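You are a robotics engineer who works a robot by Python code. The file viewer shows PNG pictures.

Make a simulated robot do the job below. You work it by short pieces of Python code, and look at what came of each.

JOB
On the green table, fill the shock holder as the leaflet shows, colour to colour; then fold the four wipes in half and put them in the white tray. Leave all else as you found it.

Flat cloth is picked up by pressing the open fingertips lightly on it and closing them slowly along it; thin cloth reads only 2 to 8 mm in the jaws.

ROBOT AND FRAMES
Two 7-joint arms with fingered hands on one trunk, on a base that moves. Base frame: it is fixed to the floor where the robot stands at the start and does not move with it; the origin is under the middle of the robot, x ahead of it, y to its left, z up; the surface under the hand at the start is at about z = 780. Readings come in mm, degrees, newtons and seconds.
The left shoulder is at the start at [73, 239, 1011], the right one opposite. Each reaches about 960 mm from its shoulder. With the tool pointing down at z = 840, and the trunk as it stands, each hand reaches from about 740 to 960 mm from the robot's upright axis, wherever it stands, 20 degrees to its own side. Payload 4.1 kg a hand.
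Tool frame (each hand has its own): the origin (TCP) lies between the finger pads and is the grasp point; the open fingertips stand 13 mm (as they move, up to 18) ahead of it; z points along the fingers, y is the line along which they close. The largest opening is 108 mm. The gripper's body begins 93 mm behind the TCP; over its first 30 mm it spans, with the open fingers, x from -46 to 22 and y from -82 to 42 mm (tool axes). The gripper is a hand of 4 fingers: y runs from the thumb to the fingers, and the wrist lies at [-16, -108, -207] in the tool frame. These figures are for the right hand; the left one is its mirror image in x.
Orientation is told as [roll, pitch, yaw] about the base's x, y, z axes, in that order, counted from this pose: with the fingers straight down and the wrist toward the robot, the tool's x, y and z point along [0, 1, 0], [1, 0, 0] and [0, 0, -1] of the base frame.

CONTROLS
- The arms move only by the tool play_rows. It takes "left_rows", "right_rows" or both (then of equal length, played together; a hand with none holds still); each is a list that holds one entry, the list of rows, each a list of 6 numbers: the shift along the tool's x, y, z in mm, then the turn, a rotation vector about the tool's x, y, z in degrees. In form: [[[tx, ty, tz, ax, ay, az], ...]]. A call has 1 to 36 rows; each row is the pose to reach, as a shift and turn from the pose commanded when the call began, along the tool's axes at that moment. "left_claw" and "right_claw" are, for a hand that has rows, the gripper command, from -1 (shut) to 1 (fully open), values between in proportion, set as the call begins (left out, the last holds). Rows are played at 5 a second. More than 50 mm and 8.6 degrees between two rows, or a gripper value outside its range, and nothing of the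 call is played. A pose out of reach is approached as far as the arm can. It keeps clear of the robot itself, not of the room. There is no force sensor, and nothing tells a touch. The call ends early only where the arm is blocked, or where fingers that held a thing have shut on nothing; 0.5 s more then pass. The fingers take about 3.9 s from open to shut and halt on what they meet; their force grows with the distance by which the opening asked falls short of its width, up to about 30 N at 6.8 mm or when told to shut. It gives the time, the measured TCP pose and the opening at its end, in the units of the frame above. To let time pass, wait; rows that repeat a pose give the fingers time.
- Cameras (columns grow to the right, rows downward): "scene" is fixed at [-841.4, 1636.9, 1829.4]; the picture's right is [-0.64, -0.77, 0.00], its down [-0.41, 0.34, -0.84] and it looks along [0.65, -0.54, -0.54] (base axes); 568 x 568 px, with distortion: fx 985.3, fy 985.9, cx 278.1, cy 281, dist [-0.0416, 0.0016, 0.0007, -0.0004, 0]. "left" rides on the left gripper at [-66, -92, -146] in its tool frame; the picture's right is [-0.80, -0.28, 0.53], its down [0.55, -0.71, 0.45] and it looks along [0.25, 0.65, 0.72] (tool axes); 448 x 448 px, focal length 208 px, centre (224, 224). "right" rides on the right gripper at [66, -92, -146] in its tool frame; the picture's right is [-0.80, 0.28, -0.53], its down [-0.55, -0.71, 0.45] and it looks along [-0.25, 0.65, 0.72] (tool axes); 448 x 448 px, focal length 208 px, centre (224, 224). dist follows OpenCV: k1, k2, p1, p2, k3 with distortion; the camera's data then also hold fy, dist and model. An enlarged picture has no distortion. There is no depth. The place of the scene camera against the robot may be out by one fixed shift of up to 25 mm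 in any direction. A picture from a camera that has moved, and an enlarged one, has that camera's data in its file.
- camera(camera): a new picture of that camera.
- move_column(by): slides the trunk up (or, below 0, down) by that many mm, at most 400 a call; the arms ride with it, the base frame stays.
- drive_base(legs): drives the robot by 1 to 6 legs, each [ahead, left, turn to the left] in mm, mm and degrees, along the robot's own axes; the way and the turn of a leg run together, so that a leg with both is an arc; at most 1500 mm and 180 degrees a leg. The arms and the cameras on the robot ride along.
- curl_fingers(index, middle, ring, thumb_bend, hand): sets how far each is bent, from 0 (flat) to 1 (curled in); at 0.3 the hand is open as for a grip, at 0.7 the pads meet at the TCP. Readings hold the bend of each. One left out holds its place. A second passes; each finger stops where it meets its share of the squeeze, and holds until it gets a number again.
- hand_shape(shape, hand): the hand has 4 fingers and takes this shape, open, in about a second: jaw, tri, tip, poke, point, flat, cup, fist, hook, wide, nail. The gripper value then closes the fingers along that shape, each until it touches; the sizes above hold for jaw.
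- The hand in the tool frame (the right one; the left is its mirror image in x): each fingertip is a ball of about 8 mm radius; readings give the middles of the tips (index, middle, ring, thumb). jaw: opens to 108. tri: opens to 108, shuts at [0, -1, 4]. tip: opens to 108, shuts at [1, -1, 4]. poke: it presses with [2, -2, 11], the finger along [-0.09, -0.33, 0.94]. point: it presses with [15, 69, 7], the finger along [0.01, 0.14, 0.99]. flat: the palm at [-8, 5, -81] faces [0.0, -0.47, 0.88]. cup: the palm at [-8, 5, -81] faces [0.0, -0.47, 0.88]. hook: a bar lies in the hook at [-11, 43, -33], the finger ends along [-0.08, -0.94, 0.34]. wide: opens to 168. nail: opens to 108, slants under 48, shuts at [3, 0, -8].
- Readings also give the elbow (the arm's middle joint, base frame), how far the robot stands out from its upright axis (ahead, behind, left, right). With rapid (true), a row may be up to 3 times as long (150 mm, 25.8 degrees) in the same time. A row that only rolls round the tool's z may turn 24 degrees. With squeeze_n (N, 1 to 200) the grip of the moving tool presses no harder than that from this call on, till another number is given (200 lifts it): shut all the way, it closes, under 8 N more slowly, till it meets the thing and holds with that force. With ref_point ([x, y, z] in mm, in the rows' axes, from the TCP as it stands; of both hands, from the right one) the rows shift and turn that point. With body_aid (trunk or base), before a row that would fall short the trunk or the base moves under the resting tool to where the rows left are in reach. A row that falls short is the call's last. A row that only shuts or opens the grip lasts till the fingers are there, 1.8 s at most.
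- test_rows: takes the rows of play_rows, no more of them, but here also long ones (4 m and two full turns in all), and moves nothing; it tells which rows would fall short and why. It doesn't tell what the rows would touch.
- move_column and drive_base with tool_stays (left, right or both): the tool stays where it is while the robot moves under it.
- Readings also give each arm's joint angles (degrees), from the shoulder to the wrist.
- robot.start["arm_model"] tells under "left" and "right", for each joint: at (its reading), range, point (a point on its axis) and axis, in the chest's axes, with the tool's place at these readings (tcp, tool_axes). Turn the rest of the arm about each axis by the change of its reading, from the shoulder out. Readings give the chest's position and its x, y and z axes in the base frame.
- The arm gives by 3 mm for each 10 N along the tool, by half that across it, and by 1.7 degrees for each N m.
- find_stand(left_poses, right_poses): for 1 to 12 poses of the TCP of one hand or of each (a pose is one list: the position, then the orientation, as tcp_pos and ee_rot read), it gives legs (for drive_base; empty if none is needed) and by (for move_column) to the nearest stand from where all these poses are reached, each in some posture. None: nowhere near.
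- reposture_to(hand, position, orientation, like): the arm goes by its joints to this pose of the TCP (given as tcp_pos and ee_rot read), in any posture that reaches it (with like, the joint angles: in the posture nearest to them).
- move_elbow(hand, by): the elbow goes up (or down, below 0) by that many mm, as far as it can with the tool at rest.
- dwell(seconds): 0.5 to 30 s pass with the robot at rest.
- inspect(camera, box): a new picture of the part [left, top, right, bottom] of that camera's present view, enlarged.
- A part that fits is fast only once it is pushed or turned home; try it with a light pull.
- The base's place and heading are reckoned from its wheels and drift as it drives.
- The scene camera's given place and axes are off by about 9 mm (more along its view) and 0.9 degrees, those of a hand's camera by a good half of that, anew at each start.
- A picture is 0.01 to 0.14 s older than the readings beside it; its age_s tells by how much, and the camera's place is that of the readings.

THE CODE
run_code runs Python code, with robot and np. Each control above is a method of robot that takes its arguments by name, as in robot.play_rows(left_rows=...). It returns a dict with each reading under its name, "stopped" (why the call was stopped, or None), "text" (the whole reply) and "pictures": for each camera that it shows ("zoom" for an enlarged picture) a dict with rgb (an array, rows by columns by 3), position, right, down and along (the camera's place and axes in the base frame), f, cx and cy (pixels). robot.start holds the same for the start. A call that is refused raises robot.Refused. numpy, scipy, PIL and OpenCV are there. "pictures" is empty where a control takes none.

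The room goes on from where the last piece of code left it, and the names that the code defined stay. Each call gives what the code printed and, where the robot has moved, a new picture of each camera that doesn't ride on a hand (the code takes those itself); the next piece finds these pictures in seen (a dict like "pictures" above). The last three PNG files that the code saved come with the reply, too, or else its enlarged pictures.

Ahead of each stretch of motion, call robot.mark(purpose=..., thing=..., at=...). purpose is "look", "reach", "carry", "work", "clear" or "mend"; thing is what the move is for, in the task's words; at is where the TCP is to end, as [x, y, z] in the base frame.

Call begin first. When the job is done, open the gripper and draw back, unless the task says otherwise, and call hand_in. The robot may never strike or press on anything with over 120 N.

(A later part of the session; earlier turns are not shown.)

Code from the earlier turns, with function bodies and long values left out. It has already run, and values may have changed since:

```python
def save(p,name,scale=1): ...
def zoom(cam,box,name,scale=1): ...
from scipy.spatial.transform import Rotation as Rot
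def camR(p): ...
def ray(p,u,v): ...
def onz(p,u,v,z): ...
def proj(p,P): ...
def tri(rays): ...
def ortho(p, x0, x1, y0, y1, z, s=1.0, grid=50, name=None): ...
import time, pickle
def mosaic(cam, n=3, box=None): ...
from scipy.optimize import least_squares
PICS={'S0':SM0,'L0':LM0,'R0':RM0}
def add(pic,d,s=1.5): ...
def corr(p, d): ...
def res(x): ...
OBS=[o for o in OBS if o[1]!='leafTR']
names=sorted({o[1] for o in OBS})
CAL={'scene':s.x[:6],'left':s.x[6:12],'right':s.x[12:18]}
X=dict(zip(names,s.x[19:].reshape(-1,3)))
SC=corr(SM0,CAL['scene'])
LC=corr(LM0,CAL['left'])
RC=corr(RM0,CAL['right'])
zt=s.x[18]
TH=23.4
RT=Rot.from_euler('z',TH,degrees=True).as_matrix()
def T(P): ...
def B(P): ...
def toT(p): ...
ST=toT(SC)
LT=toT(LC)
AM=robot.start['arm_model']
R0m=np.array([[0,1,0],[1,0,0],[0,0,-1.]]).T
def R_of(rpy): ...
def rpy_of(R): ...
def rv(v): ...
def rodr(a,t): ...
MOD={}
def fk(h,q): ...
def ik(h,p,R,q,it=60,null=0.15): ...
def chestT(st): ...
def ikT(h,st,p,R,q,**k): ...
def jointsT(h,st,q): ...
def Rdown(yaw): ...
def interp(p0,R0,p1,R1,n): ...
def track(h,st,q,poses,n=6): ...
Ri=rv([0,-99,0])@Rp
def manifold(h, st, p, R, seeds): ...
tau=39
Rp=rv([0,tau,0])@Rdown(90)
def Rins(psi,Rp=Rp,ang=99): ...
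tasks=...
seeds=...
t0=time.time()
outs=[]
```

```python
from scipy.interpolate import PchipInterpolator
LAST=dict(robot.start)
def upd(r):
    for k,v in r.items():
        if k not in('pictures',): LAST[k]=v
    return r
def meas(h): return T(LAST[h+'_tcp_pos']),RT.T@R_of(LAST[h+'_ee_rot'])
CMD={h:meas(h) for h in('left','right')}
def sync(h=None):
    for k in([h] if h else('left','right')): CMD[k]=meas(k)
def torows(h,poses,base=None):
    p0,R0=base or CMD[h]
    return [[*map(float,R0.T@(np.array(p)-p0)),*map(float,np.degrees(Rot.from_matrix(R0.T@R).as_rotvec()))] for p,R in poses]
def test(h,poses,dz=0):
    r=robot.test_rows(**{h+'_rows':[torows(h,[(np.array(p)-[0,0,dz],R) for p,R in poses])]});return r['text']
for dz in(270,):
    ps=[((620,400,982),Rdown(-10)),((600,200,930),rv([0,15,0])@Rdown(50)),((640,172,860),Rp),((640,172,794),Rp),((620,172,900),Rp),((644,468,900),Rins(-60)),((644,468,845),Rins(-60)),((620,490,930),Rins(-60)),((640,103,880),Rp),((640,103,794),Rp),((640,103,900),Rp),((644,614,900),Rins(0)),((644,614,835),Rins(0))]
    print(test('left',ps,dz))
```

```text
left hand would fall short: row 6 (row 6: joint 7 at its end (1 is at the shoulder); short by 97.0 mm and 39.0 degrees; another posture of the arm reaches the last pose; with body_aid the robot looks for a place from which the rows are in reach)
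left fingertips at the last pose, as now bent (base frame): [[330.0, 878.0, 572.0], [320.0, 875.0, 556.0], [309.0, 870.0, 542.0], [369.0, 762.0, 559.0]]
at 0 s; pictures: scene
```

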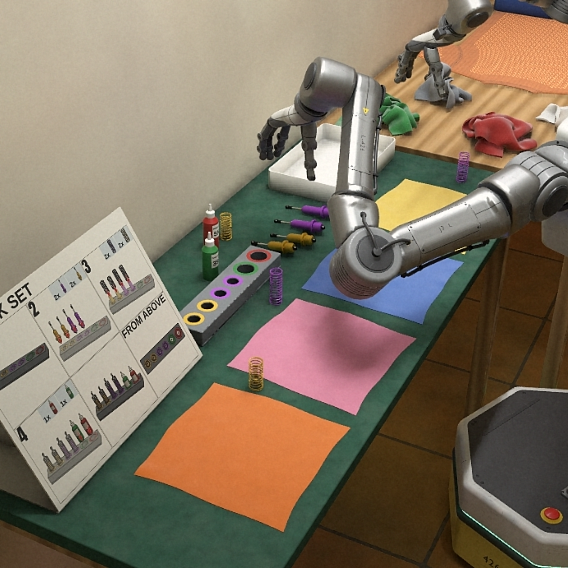

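```python
def selfmotion(h,st,p,R,q,step=4,n=200):
    c,Rc=chestT(st);pc=Rc.T@(np.array(p,float)-c);RR=Rc.T@R;m=MOD[h]
    q,e=ik(h,pc,RR,q,it=80,null=.2)
    if e>1: return []
    res_=[]
    for sg in(1,-1):
        qq=q.copy();prev=None;L=[]
        for k in range(n):
            pp,_,P,A=fk(h,qq);J=np.vstack([np.cross(A,pp-P).T,250*A.T]);nv=np.linalg.svd(J)[2][-1]
            if prev is None: nv=nv*sg
            elif nv@prev<0: nv=-nv
            prev=nv;q2=qq+step*nv
            if (q2<m['lim'][:,0]+1.5).any() or (q2>m['lim'][:,1]-1.5).any():break
            qq,e=ik(h,pc,RR,q2,it=3,null=0);L.append(qq.copy())
        res_.append(L)
    return res_[1][::-1]+[q]+res_[0]
st=(0,0,-23.4,1280)
for k,p,R,sd in[('P1',(640,172,794),Rp,seeds[0]),('P2',(640,103,794),Rp,seeds[0]),('Y1',(648,278,794),Rp,seeds[0]),('PA',(644,468,845),Rins(-60),seeds[3]),('PB',(644,516,845),Rins(-30),seeds[3]),('YB',(644,614,835),Rins(0),seeds[3])]:
    print(k)
    L=selfmotion('left',st,p,R,sd)
    for q in L[::max(1,len(L)//9)]+L[-1:]:
        P,A=jointsT('left',st,q);print('  ',q.round(0),'elb',P[3].round(0),'wr',P[5].round(0),'fe',(P[5]+100*A[5]).round(0))
```

```text
P1
   [  79.   30. -143.   58.  134.  -82.  120.] elb [ 546.  120. 1228.] wr [758.  64. 965.] fe [686.  -6. 956.]
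   [  78.   33. -138.   59.  129.  -84.  122.] elb [ 548.  134. 1227.] wr [758.  64. 965.] fe [684.  -4. 959.]
   [  77.   35. -133.   59.  125.  -86.  124.] elb [ 549.  148. 1224.] wr [758.  64. 965.] fe [683.  -2. 961.]
   [  75.   37. -128.   60.  120.  -88.  126.] elb [ 549.  161. 1219.] wr [758.  64. 965.] fe [681.  -1. 964.]
   [  73.   38. -122.   61.  116.  -91.  127.] elb [ 548.  174. 1213.] wr [758.  64. 965.] fe [680.   0. 966.]
   [  71.   40. -117.   61.  111.  -93.  129.] elb [ 546.  187. 1206.] wr [758.  64. 965.] fe [680.   1. 968.]
   [  69.   41. -111.   62.  107.  -96.  130.] elb [ 544.  198. 1198.] wr [758.  64. 965.] fe [679.   2. 969.]
   [  66.   42. -106.   62.  103.  -99.  131.] elb [ 541.  209. 1189.] wr [758.  64. 965.] fe [678.   3. 970.]
   [  64.   43. -100.   62.   99. -102.  131.] elb [ 537.  218. 1179.] wr [758.  64. 965.] fe [678.   4. 971.]
   [  61.   43.  -94.   62.   95. -105.  132.] elb [ 532.  226. 1168.] wr [758.  64. 965.] fe [678.   4. 972.]
   [  59.   43.  -89.   63.   90. -107.  132.] elb [ 527.  233. 1156.] wr [758.  64. 965.] fe [678.   4. 972.]
   [  56.   43.  -83.   62.   86. -110.  132.] elb [ 521.  239. 1144.] wr [758.  64. 965.] fe [678.   4. 972.]
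   [  53.   43.  -78.   62.   82. -113.  131.] elb [ 515.  242. 1132.] wr [758.  64. 965.] fe [678.   4. 971.]
   [  53.   43.  -78.   62.   82. -113.  131.] elb [ 515.  242. 1132.] wr [758.  64. 965.] fe [678.   4. 971.]
P2
   [  79.   22. -145.   48.  141.  -87.  119.] elb [ 530.   69. 1209.] wr [758.  -5. 965.] fe [687. -75. 955.]
   [  78.   24. -140.   50.  136.  -88.  121.] elb [ 534.   80. 1209.] wr [758.  -5. 965.] fe [685. -73. 958.]
   [  77.   26. -134.   51.  131.  -90.  123.] elb [ 536.   92. 1208.] wr [758.  -5. 965.] fe [683. -72. 961.]
   [  76.   28. -129.   52.  126.  -92.  125.] elb [ 538.  104. 1205.] wr [758.  -5. 965.] fe [682. -70. 963.]
   [  74.   29. -124.   52.  121.  -94.  127.] elb [ 539.  116. 1200.] wr [758.  -5. 965.] fe [681. -69. 966.]
   [  73.   31. -118.   53.  116.  -96.  129.] elb [ 540.  128. 1195.] wr [758.  -5. 965.] fe [679. -68. 968.]
   [  71.   32. -113.   54.  112.  -98.  130.] elb [ 539.  139. 1188.] wr [758.  -5. 965.] fe [679. -66. 970.]
   [  69.   33. -107.   54.  107. -101.  131.] elb [ 538.  149. 1180.] wr [758.  -5. 965.] fe [678. -65. 971.]
   [  67.   34. -102.   55.  103. -103.  132.] elb [ 535.  158. 1171.] wr [758.  -5. 965.] fe [677. -65. 972.]
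   [  64.   35.  -96.   55.   98. -106.  133.] elb [ 532.  166. 1161.] wr [758.  -5. 965.] fe [677. -64. 973.]
   [  62.   35.  -91.   55.   94. -109.  133.] elb [ 529.  172. 1151.] wr [758.  -5. 965.] fe [677. -64. 974.]
   [  60.   35.  -85.   55.   89. -111.  133.] elb [ 524.  178. 1140.] wr [758.  -5. 965.] fe [677. -64. 974.]
   [  59.   35.  -82.   55.   87. -113.  133.] elb [ 522.  180. 1134.] wr [758.  -5. 965.] fe [677. -64. 974.]
Y1
   [  76.   40. -143.   60.  127.  -78.  115.] elb [ 551.  188. 1232.] wr [766. 170. 965.] fe [698.  98. 950.]
   [  74.   43. -135.   61.  120.  -82.  118.] elb [ 550.  209. 1229.] wr [766. 170. 965.] fe [696.  99. 953.]
   [  72.   46. -127.   62.  114.  -85.  120.] elb [ 546.  229. 1223.] wr [766. 170. 965.] fe [694. 101. 956.]
   [  68.   49. -119.   63.  107.  -89.  122.] elb [ 542.  248. 1214.] wr [766. 170. 965.] fe [692. 102. 959.]
   [  65.   50. -111.   63.  101.  -93.  123.] elb [ 535.  265. 1202.] wr [766. 170. 965.] fe [691. 103. 960.]
   [  61.   52. -102.   64.   95.  -98.  124.] elb [ 528.  279. 1189.] wr [766. 170. 965.] fe [691. 103. 961.]
   [  57.   52.  -93.   64.   89. -102.  124.] elb [ 520.  291. 1173.] wr [766. 170. 965.] fe [691. 104. 962.]
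   [  53.   52.  -85.   64.   84. -106.  124.] elb [ 511.  300. 1157.] wr [766. 170. 965.] fe [691. 103. 961.]
   [  49.   51.  -76.   63.   77. -110.  123.] elb [ 502.  305. 1139.] wr [766. 170. 965.] fe [692. 103. 960.]
   [  46.   50.  -71.   63.   73. -113.  122.] elb [ 495.  307. 1127.] wr [766. 170. 965.] fe [692. 102. 959.]
PA
   [  52.   80. -145.   88.  114.   72.   75.] elb [ 434.  460. 1257.] wr [457. 576. 934.] fe [421. 483. 927.]
   [  24.   90. -103.   90.  103.   56.   69.] elb [ 364.  514. 1260.] wr [457. 576. 934.] fe [425. 481. 937.]
   [ -7.  88. -59.  90.  94.  42.  67.] elb [ 303.  544. 1240.] wr [457. 576. 934.] fe [427. 481. 941.]
   [-29.  74. -20.  89.  74.  23.  71.] elb [ 218.  558. 1181.] wr [457. 576. 934.] fe [424. 481. 935.]
   [-30.  61.  -6.  83.  33.  16.  99.] elb [ 170.  540. 1116.] wr [457. 576. 934.] fe [410. 499. 891.]
   [-28.  52.   3.  74.  -9.  21. 132.] elb [ 154.  514. 1069.] wr [457. 576. 934.] fe [408. 542. 854.]
   [-23.  40.  22.  67. -51.  34. 157.] elb [ 151.  468. 1013.] wr [457. 576. 934.] fe [417. 584. 843.]
   [-11.  27.  51.  65. -88.  55. 167.] elb [183. 390. 953.] wr [457. 576. 934.] fe [423. 599. 843.]
   [   7.   18.   86.   67. -119.   78.  161.] elb [265. 305. 930.] wr [457. 576. 934.] fe [419. 590. 843.]
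   [  28.   20.  119.   71. -150.   96.  146.] elb [372. 254. 967.] wr [457. 576. 934.] fe [412. 564. 846.]
   [  34.   23.  130.   74. -161.  101.  138.] elb [409. 249. 994.] wr [457. 576. 934.] fe [409. 551. 850.]
PB
   [ 57.  37. 145.  91.   1. -87. -43.] elb [ 513.  254. 1131.] wr [428. 516. 935.] fe [ 456.  563. 1018.]
   [ 48.  22. 127.  94.  16. -84. -23.] elb [ 469.  199. 1048.] wr [428. 516. 935.] fe [ 466.  530. 1026.]
   [ 34.  11. 108.  97.  28. -76.  -4.] elb [390. 179. 973.] wr [428. 516. 935.] fe [ 471.  497. 1023.]
   [ 18.   6.  86.  99.  36. -64.  14.] elb [296. 201. 922.] wr [428. 516. 935.] fe [ 471.  468. 1011.]
   [  1.   8.  65.  99.  39. -50.  33.] elb [207. 256. 906.] wr [428. 516. 934.] fe [467. 444. 991.]
   [-13.  15.  45.  98.  36. -35.  54.] elb [143. 328. 922.] wr [428. 516. 934.] fe [457. 424. 961.]
   [-21.  24.  31.  96.  24. -23.  79.] elb [112. 391. 954.] wr [428. 516. 934.] fe [441. 418. 921.]
   [-26.  31.  21.  92.   6. -16. 106.] elb [104. 431. 983.] wr [428. 516. 934.] fe [421. 431. 882.]
   [-28.  36.  16.  87. -15. -11. 133.] elb [ 104.  457. 1005.] wr [428. 516. 934.] fe [402. 464. 853.]
   [-30.  40.  13.  83. -38.  -8. 161.] elb [ 108.  476. 1024.] wr [428. 516. 934.] fe [389. 508. 843.]
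   [-30.  41.  13.  82. -45.  -7. 170.] elb [ 110.  482. 1030.] wr [428. 516. 934.] fe [386. 524. 844.]
YB
   [ 58.  35. 144.  89.  11. -58. -33.] elb [ 514.  240. 1128.] wr [457. 506. 925.] fe [ 470.  550. 1013.]
   [ 50.  23. 129.  90.  14. -53. -15.] elb [ 481.  197. 1064.] wr [457. 506. 925.] fe [ 492.  526. 1016.]
   [ 41.  14. 114.  91.  14. -47.   4.] elb [ 431.  177. 1006.] wr [457. 506. 925.] fe [ 510.  500. 1009.]
   [ 31.   9.  99.  90.  12. -41.  23.] elb [373. 179. 961.] wr [457. 506. 924.] fe [523. 474. 992.]
   [ 20.   7.  84.  89.   7. -36.  43.] elb [316. 198. 930.] wr [457. 506. 924.] fe [529. 451. 967.]
   [ 10.   7.  70.  88.  -1. -32.  64.] elb [264. 228. 914.] wr [457. 506. 924.] fe [526. 434. 936.]
   [  2.  10.  58.  86.  -9. -30.  85.] elb [219. 267. 910.] wr [457. 506. 924.] fe [513. 426. 902.]
   [ -7.  15.  46.  84. -18. -29. 107.] elb [182. 312. 917.] wr [457. 506. 924.] fe [492. 429. 870.]
   [-14.  22.  34.  82. -26. -30. 129.] elb [154. 363. 937.] wr [457. 506. 924.] fe [466. 444. 846.]
   [-20.  31.  22.  80. -31. -33. 151.] elb [137. 420. 972.] wr [457. 506. 924.] fe [439. 467. 834.]
   [-25.  40.  11.  80. -33. -37. 168.] elb [ 136.  468. 1014.] wr [457. 506. 924.] fe [418. 490. 833.]
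at 0 s; pictures: none, as the robot has not moved
```

```python
sd2=np.array([0,60,-40,85,130,50,30.])
for zc in(1280,):
  st=(0,0,-23.4,zc)
  for k,p,R in[('PA-60',(644,468,845),Rins(-60)),('PB-45',(644,516,845),Rins(-45)),('YA-30',(644,565,835),Rins(-30)),('YB-10',(644,614,835),Rins(-10)),('YB0',(644,614,835),Rins(0))]:
    print(k)
    L=selfmotion('left',st,p,R,sd2)
    for q in L[::max(1,len(L)//8)]+L[-1:]:
        P,A=jointsT('left',st,q);print('  ',q.round(0),'elb',P[3].round(0),'wr',P[5].round(0),'fe',(P[5]+100*A[5]).round(0))
# leaflet's lean: its right edge is taken to lie at v=const
o,d=ray(ST,359,616)
for v in(660,665): print(o+d*(v-o[1])/d[1])
print(onz(LT,308,1205,zt))
```

```text
PA-60
   [  34.   23.  130.   74. -161.  101.  138.] elb [409. 249. 994.] wr [457. 576. 934.] fe [409. 551. 850.]
   [  12.   17.   93.   68. -125.   82.  159.] elb [287. 290. 933.] wr [457. 576. 934.] fe [418. 586. 843.]
   [-10.  26.  54.  65. -90.  56. 167.] elb [187. 384. 950.] wr [457. 576. 934.] fe [423. 599. 843.]
   [-23.  41.  20.  68. -48.  32. 156.] elb [ 151.  473. 1018.] wr [457. 576. 934.] fe [416. 581. 843.]
   [-29.  54.   1.  76.  -0.  19. 125.] elb [ 157.  520. 1080.] wr [457. 576. 934.] fe [407. 532. 860.]
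   [-31.  64.  -9.  86.  48.  16.  88.] elb [ 180.  547. 1134.] wr [457. 576. 934.] fe [415. 489. 908.]
   [-20.  83. -38.  90.  87.  34.  67.] elb [ 264.  555. 1218.] wr [457. 576. 934.] fe [427. 481. 941.]
   [ 13.  90. -87.  90. 100.  51.  68.] elb [ 343.  526. 1255.] wr [457. 576. 934.] fe [426. 481. 939.]
   [  47.   84. -136.   89.  110.   68.   73.] elb [ 417.  476. 1261.] wr [457. 576. 934.] fe [422. 482. 930.]
   [  52.   80. -145.   88.  114.   72.   75.] elb [ 434.  460. 1257.] wr [457. 576. 934.] fe [421. 483. 927.]
PB-45
   [-34.  62.  11.  84. 162.  -3. -23.] elb [ 163.  549. 1137.] wr [435. 572. 935.] fe [ 475.  576. 1026.]
   [-34.  62.  10.  88. 140.   2.  -1.] elb [ 160.  549. 1136.] wr [435. 572. 935.] fe [ 471.  538. 1021.]
   [-35.  65.   4.  91. 120.   8.  22.] elb [ 168.  554. 1149.] wr [435. 572. 934.] fe [ 460.  504. 1003.]
   [-32.  74. -12.  92. 112.  22.  41.] elb [ 208.  563. 1192.] wr [435. 572. 934.] fe [449. 484. 980.]
   [-23.  84. -35.  92. 113.  36.  51.] elb [ 262.  557. 1231.] wr [435. 572. 934.] fe [442. 477. 966.]
   [ -7.  90. -60.  93. 116.  45.  57.] elb [ 305.  544. 1251.] wr [435. 572. 934.] fe [438. 474. 957.]
   [ 12.  91. -85.  93. 118.  52.  61.] elb [ 339.  528. 1261.] wr [435. 572. 934.] fe [435. 473. 950.]
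   [  30.   90. -109.   92.  121.   59.   66.] elb [ 372.  509. 1266.] wr [435. 572. 934.] fe [432. 472. 943.]
   [  46.   85. -134.   91.  125.   67.   71.] elb [ 412.  480. 1264.] wr [435. 572. 934.] fe [428. 472. 934.]
   [  51.   81. -143.   90.  128.   71.   74.] elb [ 430.  464. 1260.] wr [435. 572. 934.] fe [426. 472. 929.]
YA-30
   [-34.  60.  12.  85. 160.  11. -17.] elb [ 155.  545. 1127.] wr [428. 565. 925.] fe [ 468.  569. 1016.]
   [-34.  65.   4.  88. 146.  18.   4.] elb [ 172.  554. 1151.] wr [428. 565. 925.] fe [ 471.  534. 1009.]
   [-32.  73.  -9.  89. 137.  27.  23.] elb [ 206.  561. 1185.] wr [428. 565. 924.] fe [470. 505. 993.]
   [-25.  82. -28.  90. 134.  37.  37.] elb [ 251.  558. 1217.] wr [428. 565. 924.] fe [465. 488. 976.]
   [-12.  87. -49.  91. 134.  44.  46.] elb [ 291.  548. 1238.] wr [428. 565. 924.] fe [461. 479. 962.]
   [  3.  89. -71.  91. 135.  50.  53.] elb [ 324.  535. 1249.] wr [428. 565. 924.] fe [458. 474. 953.]
   [ 19.  90. -93.  91. 136.  55.  59.] elb [ 354.  520. 1256.] wr [428. 565. 924.] fe [455. 471. 944.]
   [  34.   87. -114.   90.  138.   61.   65.] elb [ 386.  500. 1257.] wr [428. 565. 924.] fe [451. 468. 934.]
   [  47.   82. -136.   89.  142.   67.   72.] elb [ 423.  470. 1252.] wr [428. 565. 924.] fe [446. 467. 922.]
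   [  51.   78. -145.   88.  145.   70.   77.] elb [ 440.  452. 1246.] wr [428. 565. 924.] fe [443. 466. 915.]
YB-10
   [-32.  65.   3.  87. 162.  36.  -3.] elb [ 184.  552. 1147.] wr [441. 540. 925.] fe [ 488.  536. 1013.]
   [-29.  73.  -9.  88. 160.  41.  10.] elb [ 216.  558. 1179.] wr [441. 540. 925.] fe [ 496.  516. 1005.]
   [-24.  79. -22.  88. 159.  45.  21.] elb [ 250.  556. 1206.] wr [441. 540. 924.] fe [500. 500. 994.]
   [-16.  84. -37.  89. 159.  49.  30.] elb [ 281.  550. 1225.] wr [441. 540. 924.] fe [502. 488. 984.]
   [ -6.  87. -52.  89. 159.  51.  37.] elb [ 308.  541. 1237.] wr [441. 540. 924.] fe [503. 480. 975.]
   [  5.  89. -68.  89. 160.  54.  43.] elb [ 331.  531. 1246.] wr [441. 540. 924.] fe [502. 474. 967.]
   [ 16.  89. -83.  89. 160.  56.  48.] elb [ 353.  520. 1252.] wr [441. 540. 924.] fe [502. 469. 960.]
   [ 27.  88. -99.  89. 161.  58.  54.] elb [ 374.  507. 1256.] wr [441. 540. 924.] fe [500. 464. 952.]
   [  38.   86. -114.   88.  162.   60.   59.] elb [ 398.  491. 1258.] wr [441. 540. 924.] fe [498. 460. 943.]
   [  40.   86. -117.   88.  162.   61.   61.] elb [ 403.  487. 1258.] wr [441. 540. 924.] fe [498. 459. 941.]
YB0
[ 752.   660.  1034.5]
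[ 748.3  665.  1037.8]
[787.  669.3 781.9]
at 0 s; pictures: none, as the robot has not moved
```

```python
tasks=dict(P2=((640,103,794),Rp),P2h=((630,103,880),Rp),Y1=((648,278,794),Rp),Y1h=((640,278,880),Rp),
  PA=((644,468,845),Rins(-60)),YB=((644,614,835),Rins(-8)),YBh=((644,614,900),Rins(-8)),
  ys1=((765,281,830),Rdown(0)),ys2=((472,699,830),Rdown(10)),sYB=((644,614,960),Rdown(10)),ps2=((412,-223,850),Rdown(-70)))
def marg(h,q):
    m=MOD[h];mg=np.minimum(q-m['lim'][:,0],m['lim'][:,1]-q); mg[3]=min(q[3]-20,m['lim'][3,1]-q[3]);return mg
sd3=np.array([10,80,-70,95,140,50,50.])
t0=time.time();outs=[]
for ub in(0,30,60,90):
  for hd in(-45,-35,-23.4,-10):
    for vb in(0,80,160,240):
      for zc in(1150,1220,1290):
        st=(ub,vb,hd,zc);ms=[]
        for k,(p,R) in tasks.items():
            sd=[seeds[0]] if k[:2] in('P2','Y1') else [sd3] if k[:2] in('PA','YB') else seeds[1:3]
            b=manifold('left',st,p,R,sd)
            if b is not None and k[:2] in('PA','YB') and b[1][5]<0: b=None
            ms.append(-99 if b is None else b[0])
            if ms[-1]<0:break
        if min(ms)>=0: outs.append((round(min(ms),1),st,np.round(ms)))
print(time.time()-t0)
for o in sorted(outs,key=lambda o:-o[0])[:25]:print(o)
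```

```text
11.659013271331787
(np.float64(1.5), (60, 0, -23.4, 1290), array([15., 16., 16., 14., 48.,  7.,  3., 41.,  1., 39., 22.]))
(np.float64(1.0), (90, 0, -23.4, 1150), array([18., 16., 12.,  7., 27.,  3.,  1., 22., 28., 30.,  4.]))
at 0 s; pictures: none, as the robot has not moved
```

```python
def bestpost(h,st,p,R,sds,cond=None):
    best=(-99,None)
    for sd in sds:
        L=selfmotion(h,st,p,R,sd,step=10,n=40)
        for q in L:
            if cond and not cond(q): continue
            m=marg(h,q).min()
            if m>best[0]: best=(m,q)
        if best[1] is not None: break
    return best
t0=time.time();outs=[]
for ub in(0,50,90):
  for hd in(-45,-35,-23.4,-10):
    for vb in(0,80,160,240):
      for zc in(1180,1280):
        st=(ub,vb,hd,zc);ms=[]
        for k,(p,R) in tasks.items():
            if k[:2] in('P2','Y1'): b=bestpost('left',st,p,R,seeds[:1])
            elif k[:2] in('PA','YB'): b=bestpost('left',st,p,R,[sd3,sd2],lambda q:q[5]>20 and q[2]<-20)
            else: b=bestpost('left',st,p,R,seeds[1:3])
            ms.append(b[0])
            if ms[-1]<0 and k[:2] in('P2','Y1'):break
        if len(ms)==len(tasks): outs.append((round(min(ms[:-1]),1),st,np.round(ms)))
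print(time.time()-t0,list(tasks))
for o in sorted(outs,key=lambda o:-o[0])[:25]:print(o)
```

```text
30.111419916152954 ['P2', 'P2h', 'Y1', 'Y1h', 'PA', 'YB', 'YBh', 'ys1', 'ys2', 'sYB', 'ps2']
(np.float64(9.6), (90, 0, -45, 1280), array([21., 17., 31., 29., 31., 13., 10., 31., 32., 29., 12.]))
(np.float64(8.7), (90, 0, -45, 1180), array([ 19.,  16.,  30.,  19.,  25.,   9.,  11.,  23.,  27.,  22., -99.]))
(np.float64(8.0), (90, 0, -35, 1180), array([ 21.,  18.,  27.,  18.,  34.,   8.,  12.,  28.,  28.,  13., -99.]))
(np.float64(6.1), (50, 0, -45, 1180), array([ 23.,  20.,  28.,  19.,  30.,   6.,  10.,  26.,  27.,  22., -99.]))
(np.float64(5.5), (50, 0, -35, 1180), array([24., 21., 26., 18., 37.,  6.,  8., 34., 30., 15.,  8.]))
(np.float64(4.0), (90, 0, -23.4, 1180), array([24., 21., 24., 20., 31.,  6.,  4., 26., 32., 14., 11.]))
(np.float64(3.3), (0, 0, -45, 1180), array([ 24.,  18.,  28.,  19.,  35.,   3.,   7.,  30.,  29.,  22., -99.]))
(np.float64(2.7), (90, 80, -45, 1180), array([17., 15., 24., 19., 24.,  3.,  7., 21., 25., 22., 10.]))
(-99, (0, 0, -45, 1280), array([ 28.,  25.,  33.,  29.,  40.,  10.,   5.,  45., -99.,  34.,  15.]))
(-99, (0, 80, -45, 1180), array([ 24.,  20.,  25.,  18.,  33., -99., -99.,  36., -99.,   3.,  13.]))
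(-99, (0, 80, -45, 1280), array([ 26.,  26.,  32.,  27.,  43., -99., -99.,  43., -99.,  34.,  25.]))
(-99, (0, 160, -45, 1180), array([ 22.,  19.,  23.,  19.,  22., -99., -99.,  32.,  24.,  24.,  24.]))
(-99, (0, 160, -45, 1280), array([ 24.,  23.,  29.,  25.,  35., -99., -99.,  40.,  31.,  31.,  35.]))
(-99, (0, 240, -45, 1180), array([ 18.,  15.,  23.,  19.,  15., -99., -99.,  30.,  12.,   5.,  37.]))
(-99, (0, 240, -45, 1280), array([ 15.,  19.,  27.,  25.,  27., -99., -99.,  41.,  22.,  15.,  47.]))
(-99, (0, 0, -35, 1180), array([ 23.,  18.,  25.,  18.,  41., -99., -99.,  38.,  34.,  18.,  10.]))
(-99, (0, 0, -35, 1280), array([ 25.,  24.,  30.,  26.,  52.,   6.,   1.,  49., -99.,  40.,  21.]))
(-99, (0, 80, -35, 1180), array([ 21.,  18.,  23.,  17.,  30., -99., -99.,  34.,  30.,  12.,  20.]))
(-99, (0, 80, -35, 1280), array([ 24.,  23.,  27.,  24.,  43., -99., -99.,  45.,  37.,  38.,  31.]))
(-99, (0, 160, -35, 1180), array([ 19.,  16.,  23.,  19.,  22., -99., -99.,  33.,  21.,  12.,  31.]))
(-99, (0, 160, -35, 1280), array([ 18.,  19.,  25.,  24.,  34., -99., -99.,  44.,  30.,  20.,  41.]))
(-99, (0, 0, -23.4, 1180), array([ 20.,  17.,  21.,  18.,  41., -99., -99.,  42., -99.,  25.,  17.]))
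(-99, (0, 0, -23.4, 1280), array([ 20.,  21.,  26.,  22.,  54.,   3., -99.,  52.,  44.,  45.,  27.]))
(-99, (0, 80, -23.4, 1180), array([ 17.,  15.,  21.,  18.,  31., -99., -99.,  39.,  31.,  22.,  27.]))
(-99, (0, 80, -23.4, 1280), array([ 12.,  19.,  24.,  22.,  43., -99., -99.,  50.,  41.,  33.,  37.]))
at 0 s; pictures: none, as the robot has not moved
```

```python
def mark(purpose,thing,pT): robot.mark(purpose=purpose,thing=thing,at=[round(float(v),1) for v in B(pT)])
def show(r,h='left'):
    p,R=meas(h);pc,Rc=CMD[h]
    print('t',r['time'],'stopped',r['stopped'],'|',h,p,'err',p-pc,np.degrees(Rot.from_matrix(R@Rc.T).as_rotvec()),'w',LAST[h+'_grip_width'],'q',LAST[h+'_joint angles'],'elb',T(LAST[h+'_elbow']),'chest',LAST['chest position'])
mark('reach','purple shock',(640,172,794))
r=upd(robot.move_column(by=270,tool_stays='left'));show(r);sync('right')
r=upd(robot.hand_shape(shape='tip',hand='left'));show(r)
print(r['text'])
p=zoom('scene',[235,45,375,185],'a.png',1.6)
```

```text
t 4.4 stopped None | left [621.9 261.5 980.6] err [ 0.   0.1 -1.2] [-0.1  0.1  0. ] w 107.6 q [-10.7, 55.4, 11.7, 131.7, 47.1, -77.9, 25.4] elb [ 259.2  495.8 1067. ] chest [4.0, 2.2, 1278.7]
t 5.3 stopped None | left [622.  261.4 981.3] err [ 0.1 -0.  -0.5] [-0.1  0.1  0. ] w 104.0 q [-10.6, 55.4, 11.7, 131.8, 47.2, -77.9, 25.5] elb [ 260.2  495.4 1067. ] chest [4.0, 2.2, 1278.7]
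time: 5.3
left_tcp_pos: [467.0, 486.9, 981.3]
left_ee_rot: [-0.1, 0.2, 0.0]
left_grip_width: 104.0
left_shape: tip
left_bend: [0.3, 0.92, 0.92, 0.31]
left_fingertips: [[0.1, 60.2, 2.3], [10.4, -3.9, -48.9], [27.8, -6.6, -54.4], [6.6, -60.0, 1.8]]
left_joint angles: [-10.6, 55.4, 11.7, 131.8, 47.2, -77.9, 25.5]
left_elbow: [42.0, 558.0, 1067.0]
right_tcp_pos: [561.0, 30.8, 1275.8]
right_ee_rot: [-0.2, 0.0, 0.0]
right_grip_width: 107.9
right_shape: jaw
right_bend: [0.3, 0.3, 0.3, 0.3]
right_fingertips: [[9.0, 60.9, 3.6], [-10.1, 61.6, 4.2], [-27.6, 62.6, -0.6], [-6.7, -60.5, 2.0]]
right_joint angles: [106.2, 40.6, -65.3, 98.0, -103.7, 94.7, -101.2]
right_elbow: [436.0, -317.0, 1451.0]
trunk travel left (down, up): [-788.0, 152.0]
robot x, y, heading: [-0.0, 2.8, -0.1]
stands out: [640.0, 290.0, 640.0, 380.0]
chest position: [4.0, 2.2, 1278.7]
chest axes: [[1.0, 0.0, -0.0031], [0.0, 1.0, -0.0018], [0.0031, 0.0018, 1.0]]
at 5 s; pictures: scene, a.png
```

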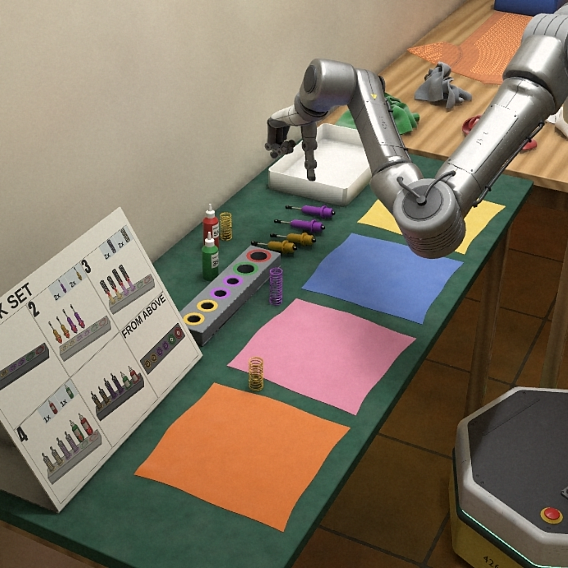

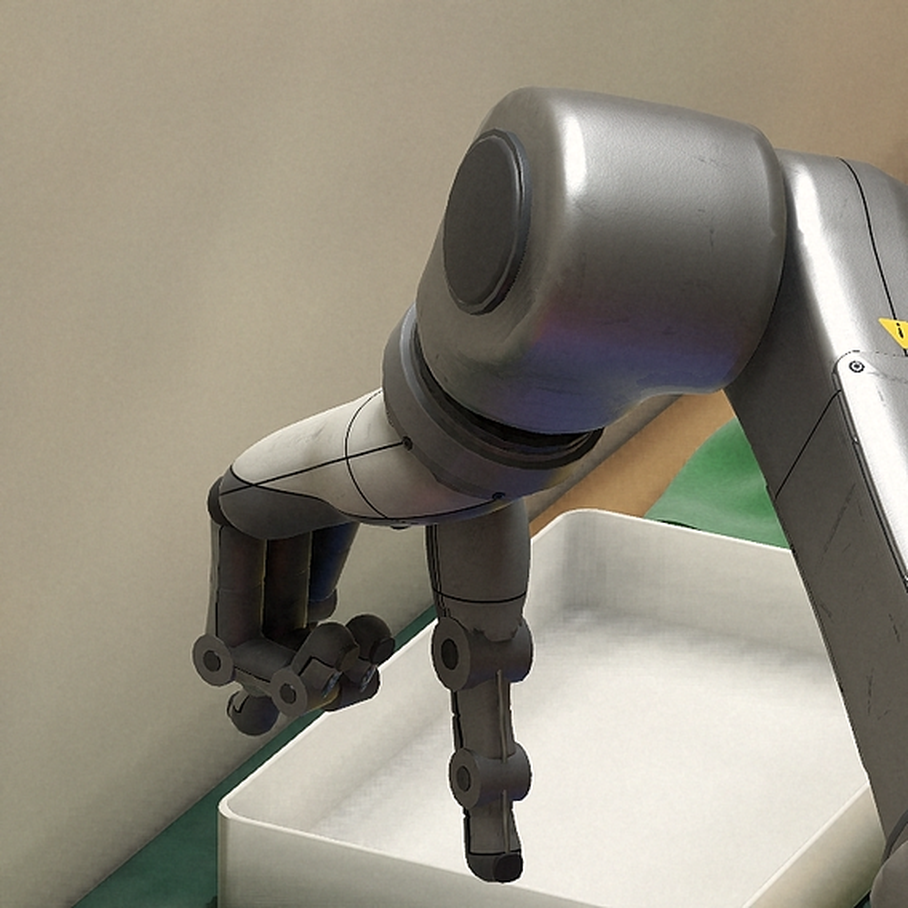

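```python
def dense(start,wps,N=400):
    P=[np.array(start[0],float)]+[np.array(w[0],float) for w in wps];Rs=[start[1]]+[w[1] for w in wps]
    d=[max(np.linalg.norm(P[i+1]-P[i])/45,np.degrees(np.linalg.norm(Rot.from_matrix(Rs[i+1]@Rs[i].T).as_rotvec()))/8,1e-3) for i in range(len(wps))]
    s=np.r_[0,np.cumsum(d)];t=np.linspace(0,s[-1],N)
    Q=[Rot.from_matrix(R).as_quat() for R in Rs]
    for i in range(1,len(Q)):
        if Q[i]@Q[i-1]<0:Q[i]=-Q[i]
    if len(wps)==1:
        w=Rot.from_matrix(Rs[1]@Rs[0].T).as_rotvec();a=t/s[-1]
        return P[0]+np.outer(a,P[1]-P[0]),Rot.from_rotvec(np.outer(a,w))*Rot.from_matrix(Rs[0])
    return PchipInterpolator(s,np.array(P))(t),Rot.from_quat(PchipInterpolator(s,np.array(Q))(t))
def timing(tracks,v=42,w=7.6,v0=14,v1=8,acc=14,minrows=1):
    # tracks: list of (positions, rotations) on a common parameter; returns the indices (float) of the rows
    N=len(tracks[0][0]);ds=np.zeros(N-1)
    for P,R in tracks:
        ds=np.maximum(ds,np.maximum(np.linalg.norm(np.diff(P,axis=0),axis=1),np.degrees((R[1:]*R[:-1].inv()).magnitude())*v/w))
    s=np.r_[0,np.cumsum(ds+1e-9)];sm=(s[1:]+s[:-1])/2
    sp=np.minimum(v,np.minimum(np.sqrt(v0**2+2*acc*sm),np.sqrt(v1**2+2*acc*(s[-1]-sm))))
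    t=np.r_[0,np.cumsum((ds+1e-9)/sp)];n=max(minrows,int(np.ceil(t[-1]-1e-6)))
    return np.interp(np.linspace(0,t[-1],n+1)[1:],t,np.arange(N))
def sample(tr,idx):
    P,R=tr;out=[]
    for x in idx:
        i=min(int(x),len(P)-2);a=x-i
        out.append((P[i]*(1-a)+P[i+1]*a,(Rot.from_rotvec(a*(R[i+1]*R[i].inv()).as_rotvec())*R[i]).as_matrix()))
    return out
def plan(h,wps,start=None,**k):
    tr=dense(start or CMD[h],wps);return sample(tr,timing([tr],**k))
def claw_of(w,full=108): return float(np.clip(2*w/full-1,-1,1))
def play(poses,claw=None,quiet=False,**kw):
    # poses: {hand:[(p,R),...]}
    n=len(next(iter(poses.values())));i=0
    while i<n:
        a=dict(kw)
        for h,ps in poses.items():
            a[h+'_rows']=[torows(h,ps[i:i+36])]
            if claw is not None and i==0:
                c=claw.get(h) if isinstance(claw,dict) else claw
                if c is not None:a[h+'_claw']=c
        r=upd(robot.play_rows(**a))
        for h,ps in poses.items(): CMD[h]=(np.array(ps[i:i+36][-1][0],float),ps[i:i+36][-1][1])
        i+=36
        if r['stopped']:
            print('STOPPED',r['text'][:600]);break
    if not quiet:
        for h in poses: show(r,h)
    return r
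def go(h,wps,claw=None,squeeze=None,**k):
    ps=plan(h,wps,**k);kw={} if squeeze is None else dict(squeeze_n=squeeze)
    return play({h:ps},claw,**kw)
def shot(h,name,n=3,box=None):
    p=toT(mosaic(h,n,box));p['tool']=meas(h) if h!='scene' else None;p['stand']=STAND;PT[name]=p;return p
STAND=0
PT={k:toT(v) for k,v in PICS.items()}
Rp=rv([0,39,0])@Rdown(90)
wps=[((628,215,940),rv([0,16,0])@Rdown(45)),((640,172,850),Rp)]
ps=plan('left',wps);print(len(ps))
t=test('left',ps+[((640,172,794),Rp)]);print(t)
if 'short' not in t:
    mark('reach','purple shock',(640,172,794))
    r=play({'left':ps},claw=claw_of(36));print(LAST['left_fingertips'],LAST['left_bend'])
    save(shot('left','L1'),'a.png')
    save(shot('scene','S1',2,[180,60,420,300]),'b.png')
```

```text
18
every row is in reach
left fingertips at the last pose, as now bent (base frame): [[493.0, 466.0, 793.0], [541.0, 417.0, 840.0], [534.0, 409.0, 855.0], [536.0, 353.0, 798.0]]
t 10.3 stopped None | left [638.9 171.7 850.8] err [-1.1 -0.3  0.8] [-0.3  0.1 -0. ] w 37.9 q [58.4, 50.9, -80.2, 76.3, 90.3, -115.0, 138.4] elb [ 530.7  277.  1182. ] chest [5.8, 1.6, 1280.7]
[[0.4, 25.7, 4.0], [9.4, -4.1, -51.1], [26.8, -7.1, -60.2], [1.5, -26.0, 3.9]] [0.56, 0.93, 0.95, 0.56]
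at 10 s; pictures: scene, a.png, b.png
```

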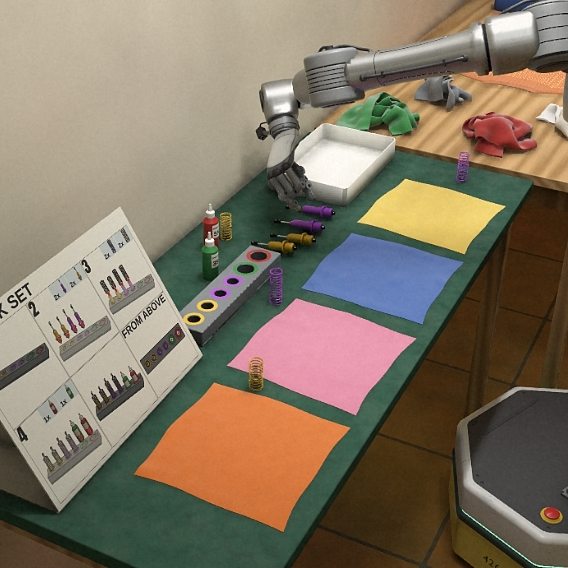

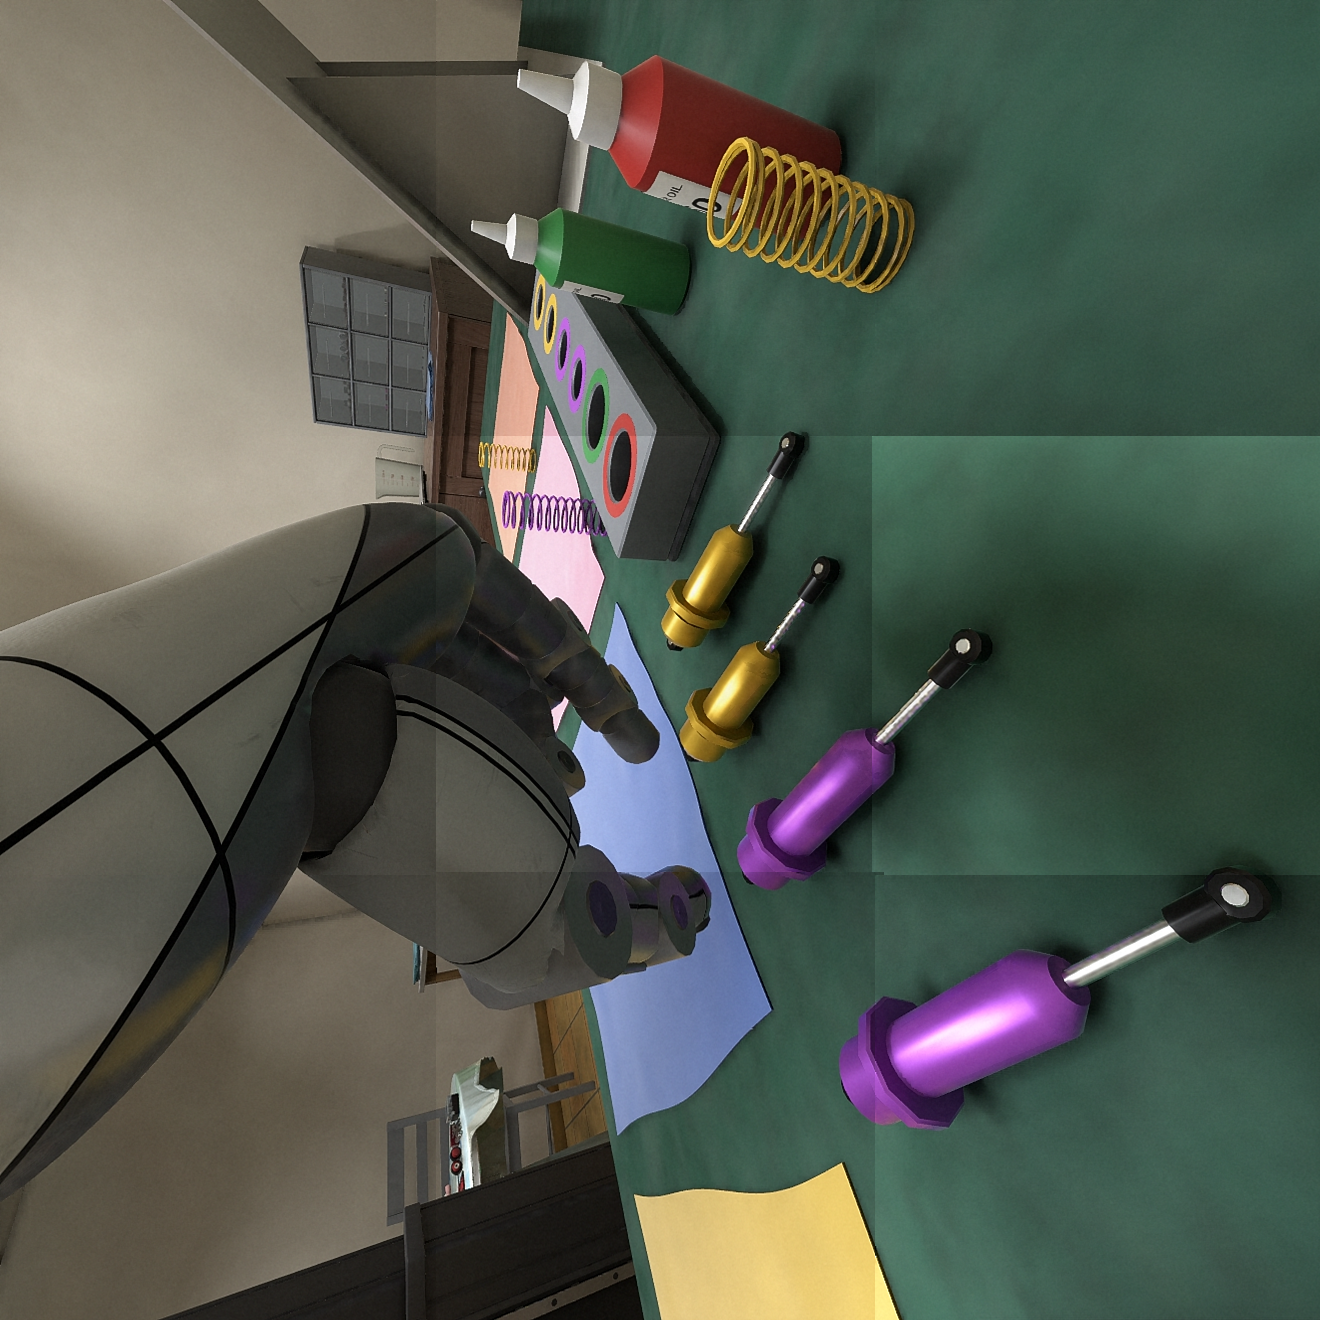

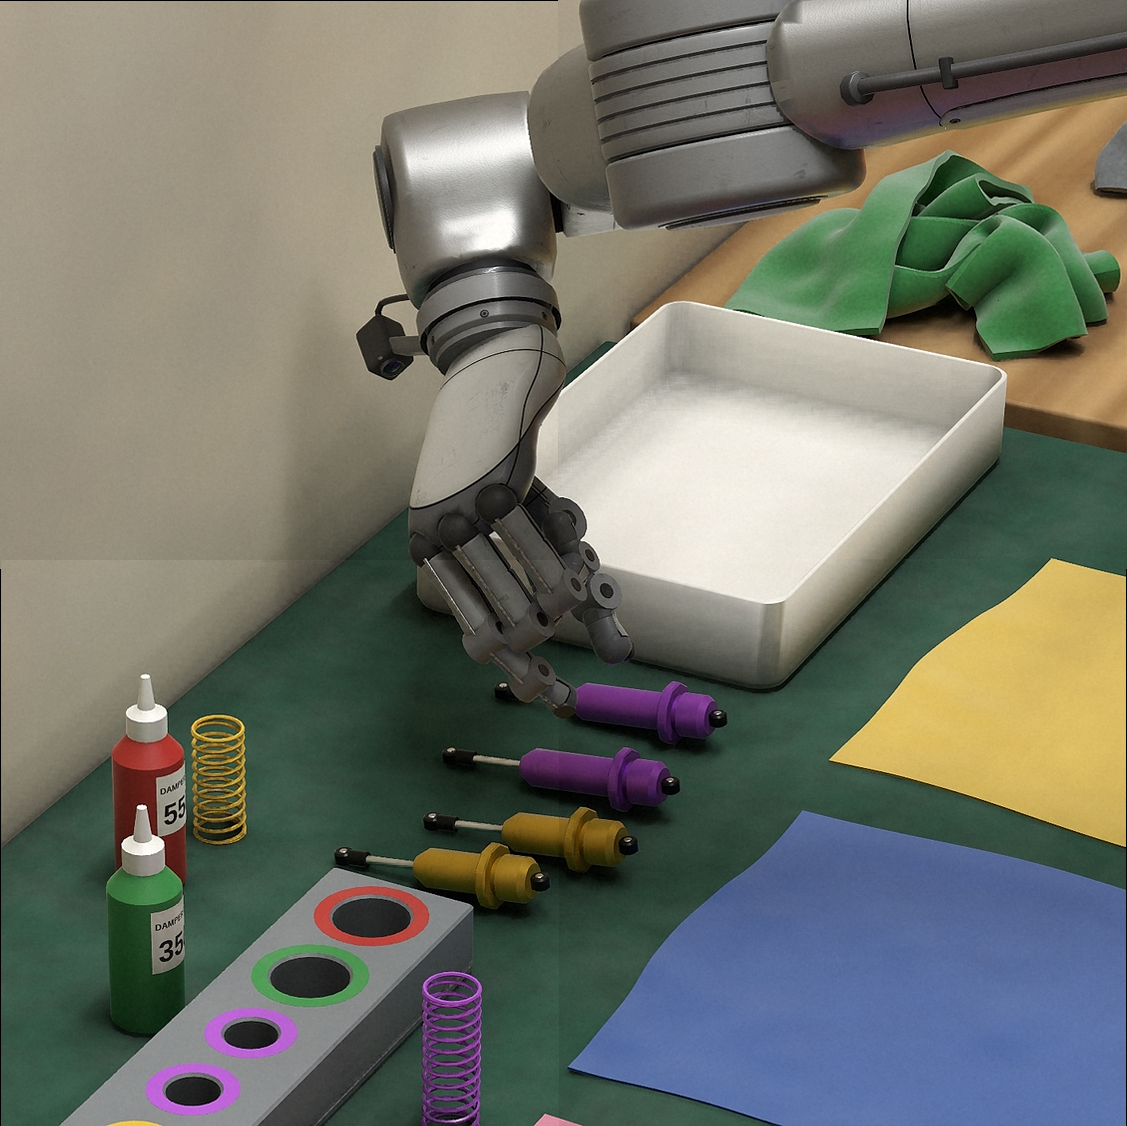

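```python
add('L1',dict(Y1r=(789,441),Y2r=(819,569),P1r=(963,646),P2r=(1234,895),gtip=(472,227),rtip=(518,79),bluFL=(617,602),bluFR=(773,1010),bluNR=(619,1135),yelFL=(843,1163),yelNL=(634,1195),pinkFR=(605,578),
  ys1t=(730,195),ys1b=(888,244),ps1t=(507,510),ys2t=(482,457),ys2b=(533,459)))
add('S1',dict(rtip=(145,676),gtip=(140,806),P2b=(718,715),P1b=(672,783),Y2b=(630,843),Y1b=(541,879),P1r=(450,754),Y2r=(431,819),Y1r=(342,855),bluFL=(569,1069),bluFR=(803,811),yelFL=(831,760),yelFR=(1051,559),ps1t=(452,985)),2)
add('S0',dict(rtip=(625,607),pinkFR=(878,886),bluNR=(1373,779),yelNL=(1378,755),ps1t=(819,804),ys2t=(760,1069),ys2b=(760,1149)))
add('L0',dict(yelFL=(1235,712),bluFR=(1190,812),P2b=(1090,669)))
OBS=[o for o in OBS if o[1] not in('hG','hPA','hPB','holFR')]
HOLE={'hR':np.array([645.,362,814.3]),'hG':np.array([644.,418,814.3]),'hPA':np.array([644.,468,814.3]),'hPB':np.array([644.,516,814.3]),'hYA':np.array([644.,565,814.3]),'hYB':np.array([644.,613.6,814.3])}
RR_={'hR':24.5,'hG':24.5,'hPA':19.3,'hPB':19.3,'hYA':19.3,'hYB':19.3}
from scipy.ndimage import map_coordinates,gaussian_filter
def cal(name):
    p=PT[name];return corr(p,CAL[p['cam']]+DPIC.get(name,np.zeros(6)))
DPIC={}
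def ringedge(p,n,c=None,span=4.5,rad=None):
    # points on the ring's outer edge: fall of colourfulness along radial lines
    c=HOLE[n] if c is None else c;rad=rad or RR_[n]
    im=p['rgb'].astype(np.float32);ch=gaussian_filter(im.max(2)-im.min(2),.7);out=[]
    rs=np.linspace(rad-span,rad+span,73)
    for a in np.linspace(0,2*np.pi,48,endpoint=False):
        uv=proj(p,c+np.outer(rs,[np.cos(a),np.sin(a),0]))
        if uv.min()<4 or uv[:,0].max()>im.shape[1]-4 or uv[:,1].max()>im.shape[0]-4: continue
        v=map_coordinates(ch,[uv[:,1]-.5,uv[:,0]-.5],order=1)
        k=int(np.argmax(v));hi=v[k];lo=np.median(v[-6:])
        if hi<45 or lo>.35*hi: continue
        j=k+int(np.argmax(v[k:]<(hi+lo)/2));t=(v[j-1]-(hi+lo)/2)/(v[j-1]-v[j]+1e-9)
        out.append(uv[j-1]+t*(uv[j]-uv[j-1]))
    return np.array(out).reshape(-1,2)
RINGS=[]
def rays_z(p,uv,z):
    d=np.c_[(uv[:,0]-p['cx'])/p['f'],(uv[:,1]-p['cy'])/p['f'],np.ones(len(uv))]@camR(p);o=np.array(p['position'])
    return o+d*((z-o[2])/d[:,2])[:,None]
HN=list(HOLE);PTS={}
FLAT=['bluFL','yelFR','bluFR','bluNR','yelFL','yelNL','pinkFR']
def BA(verbose=True):
    global CAL,DPIC,ZT
    pics=sorted({o[0] for o in OBS}|{r[0] for r in RINGS});hp=[k for k in pics if PT[k]['cam']!='scene']
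    nm=sorted({o[1] for o in OBS});ix={n:i for i,n in enumerate(nm)}
    X0=np.array([PTS[n] if n in PTS else tri([ray(cal(o[0]),o[2],o[3]) for o in OBS if o[1]==n])[0] for n in nm])
    G={k:(np.array([ix[o[1]] for o in OBS if o[0]==k],int),np.array([o[2:5] for o in OBS if o[0]==k]).reshape(-1,3)) for k in pics}
    n0=19+15+6*len(hp)
    def f(x,parts=False):
        C={'scene':x[:6],'left':x[6:12],'right':x[12:18]};zt=x[18];H=x[19:31].reshape(6,2);hz,r1,r2=x[31:34]
        D=dict(zip(hp,x[34:n0].reshape(-1,6)));X=x[n0:].reshape(-1,3);r=[];info={}
        for k in pics:
            p=corr(PT[k],C[PT[k]['cam']]+D.get(k,0));i,o=G[k]
            if len(i): e=(proj(p,X[i])-o[:,:2]);r.append((e/o[:,2:3]).ravel());info[k]=np.sqrt((e**2).mean())
            for kk,n,uv in RINGS:
                if kk!=k: continue
                c=np.r_[H[HN.index(n)],hz];Q=rays_z(p,uv,hz)-c;Q*=((r1 if n in('hR','hG') else r2)/np.linalg.norm(Q,axis=1))[:,None]
                a=proj(p,c+Q);tn=proj(p,c+Q+.01*np.c_[-Q[:,1],Q[:,0],0*Q[:,0]])-a;tn/=np.linalg.norm(tn,axis=1)[:,None]
                e=(uv-a)[:,0]*tn[:,1]-(uv-a)[:,1]*tn[:,0];r.append(e/1.5);info[k+n]=np.sqrt((e**2).mean())
        r+=[x[:6]/[15,15,15,.6,.6,.6],x[6:12]/[3,3,3,.35,.35,.35],x[12:18]/[3,3,3,.35,.35,.35],(x[34:n0].reshape(-1,6)/[.4,.4,.4,.06,.06,.06]).ravel()]
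        r.append([(X[ix[n],2]-zt-1)/.7 for n in FLAT+['ys1b','ps2b','ys2b'] if n in ix]+[(zt-780)/5])
        r.append((H-np.array([HOLE[n][:2] for n in HN])).ravel()/20);r.append([(hz-814)/10,(r1-24.5)/5,(r2-19.3)/5])
        return info if parts else np.concatenate([np.ravel(a) for a in r])
    x0=np.r_[CAL['scene'],CAL['left'],CAL['right'],ZT,np.array([HOLE[n][:2] for n in HN]).ravel(),HOLE['hR'][2],RR_['hR'],RR_['hPA'],np.ravel([DPIC.get(k,np.zeros(6)) for k in hp]),X0.ravel()]
    s=least_squares(f,x0,loss='soft_l1',x_scale='jac',max_nfev=40);x=s.x
    CAL={'scene':x[:6],'left':x[6:12],'right':x[12:18]};ZT=x[18];DPIC=dict(zip(hp,x[34:n0].reshape(-1,6)))
    for i,n in enumerate(HN): HOLE[n]=np.r_[x[19+2*i:21+2*i],x[31]];RR_[n]=x[32] if n in('hR','hG') else x[33]
    PTS.update(dict(zip(nm,x[n0:].reshape(-1,3))))
    sd=np.sqrt(np.diag(np.linalg.inv(s.jac.T@s.jac)))
    if verbose:
        print('cost',round(s.cost,1),'n',len(s.fun),'ZT',round(ZT,2),'+-',sd[18].round(2),'rings',x[32:34])
        for k in CAL: print(k,CAL[k].round(2).tolist())
        print('sd left',sd[6:12].round(2).tolist(),'sd hole',sd[19:21].round(2).tolist(),sd[31].round(2))
        print({k:v.round(2).tolist() for k,v in DPIC.items()})
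        print({k:round(float(v),1) for k,v in f(x,True).items()})
        print({n:HOLE[n].round(1).tolist() for n in HN})
ZT=782.
BA(False)
def addrings(k,ns,**kw):
    global RINGS
    RINGS=[r for r in RINGS if not(r[0]==k and r[1] in ns)]
    for n in ns:
        uv=ringedge(cal(k),n,**kw)
        if len(uv)>=10: RINGS.append((k,n,uv))
addrings('S0',HN);addrings('S1',HN[:4]);addrings('L0',['hG','hPA','hPB']);addrings('L1',HN[:4])
print([(r[0],r[1],len(r[2])) for r in RINGS])
BA()
for n in sorted(PTS):print(n,PTS[n])
```

```text
[('S0', 'hR', 16), ('S0', 'hG', 13), ('S0', 'hPA', 15), ('S0', 'hPB', 15), ('S0', 'hYA', 14), ('S0', 'hYB', 13), ('S1', 'hR', 16), ('S1', 'hG', 14), ('S1', 'hPA', 16), ('S1', 'hPB', 16), ('L0', 'hG', 17), ('L0', 'hPA', 20), ('L0', 'hPB', 17), ('L1', 'hR', 48), ('L1', 'hG', 32), ('L1', 'hPA', 29), ('L1', 'hPB', 22)]
cost 25.5 n 533 ZT 781.21 +- 2.69 rings [24.6 19. ]
scene [7.17, 15.67, -5.11, 0.03, 0.04, -0.6]
left [1.97, -5.07, 5.47, 0.25, -0.21, 0.12]
right [-0.62, -0.44, -2.3, -0.03, -0.08, 0.14]
sd left [2.37, 1.4, 1.61, 0.21, 0.12, 0.14] sd hole [1.28, 1.05] 2.66
{'L0': [-0.01, -0.05, -0.0, 0.01, -0.01, 0.0], 'L1': [0.04, 0.01, 0.05, 0.0, 0.01, -0.0], 'R0': [-0.01, -0.01, -0.03, -0.0, -0.0, 0.0]}
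{'L0': 0.8, 'L0hG': 1.7, 'L0hPA': 0.2, 'L0hPB': 0.3, 'L1': 0.6, 'L1hR': 0.1, 'L1hG': 0.2, 'L1hPA': 0.3, 'L1hPB': 0.3, 'R0': 0.3, 'S0': 0.8, 'S0hR': 0.3, 'S0hG': 0.2, 'S0hPA': 0.2, 'S0hPB': 0.2, 'S0hYA': 0.2, 'S0hYB': 0.3, 'S1': 0.8, 'S1hR': 0.3, 'S1hG': 0.2, 'S1hPA': 0.3, 'S1hPB': 0.3}
{'hR': [649.0, 359.1, 815.3], 'hG': [648.9, 414.1, 815.3], 'hPA': [649.0, 464.8, 815.3], 'hPB': [649.2, 512.6, 815.3], 'hYA': [649.1, 560.7, 815.3], 'hYB': [649.3, 608.4, 815.3]}
P1b [594.7 169.  800.7]
P1r [707.2 168.5 786.8]
P2b [602.1  99.5 800.6]
P2r [714.2  99.2 787. ]
Y1b [609.8 274.4 801.5]
Y1r [708.7 274.6 786.3]
Y2b [588.7 227.4 800.7]
Y2r [687.  227.6 787.1]
bluFL [543.  383.9 783.2]
bluFR [542.4 134.8 782.1]
bluNR [293.1 138.3 782.2]
gtip [720.  428.8 885.5]
pinkFR [537.2 417.8 782.2]
ps1t [568.  443.5 850.1]
ps2b [ 412.7 -222.5  781.9]
ps2t [ 414.  -217.4  851. ]
rtip [776.6 328.2 885.5]
yelFL [550.3  85.  782.3]
yelFR [ 533.7 -163.2  782.3]
yelNL [299.9 106.4 782.4]
ys1b [772.  276.1 781.6]
ys1t [770.8 275.2 836. ]
ys2b [478.2 694.7 782.2]
ys2t [480.  689.2 834.7]
at 10 s; pictures: none, as the robot has not moved
```

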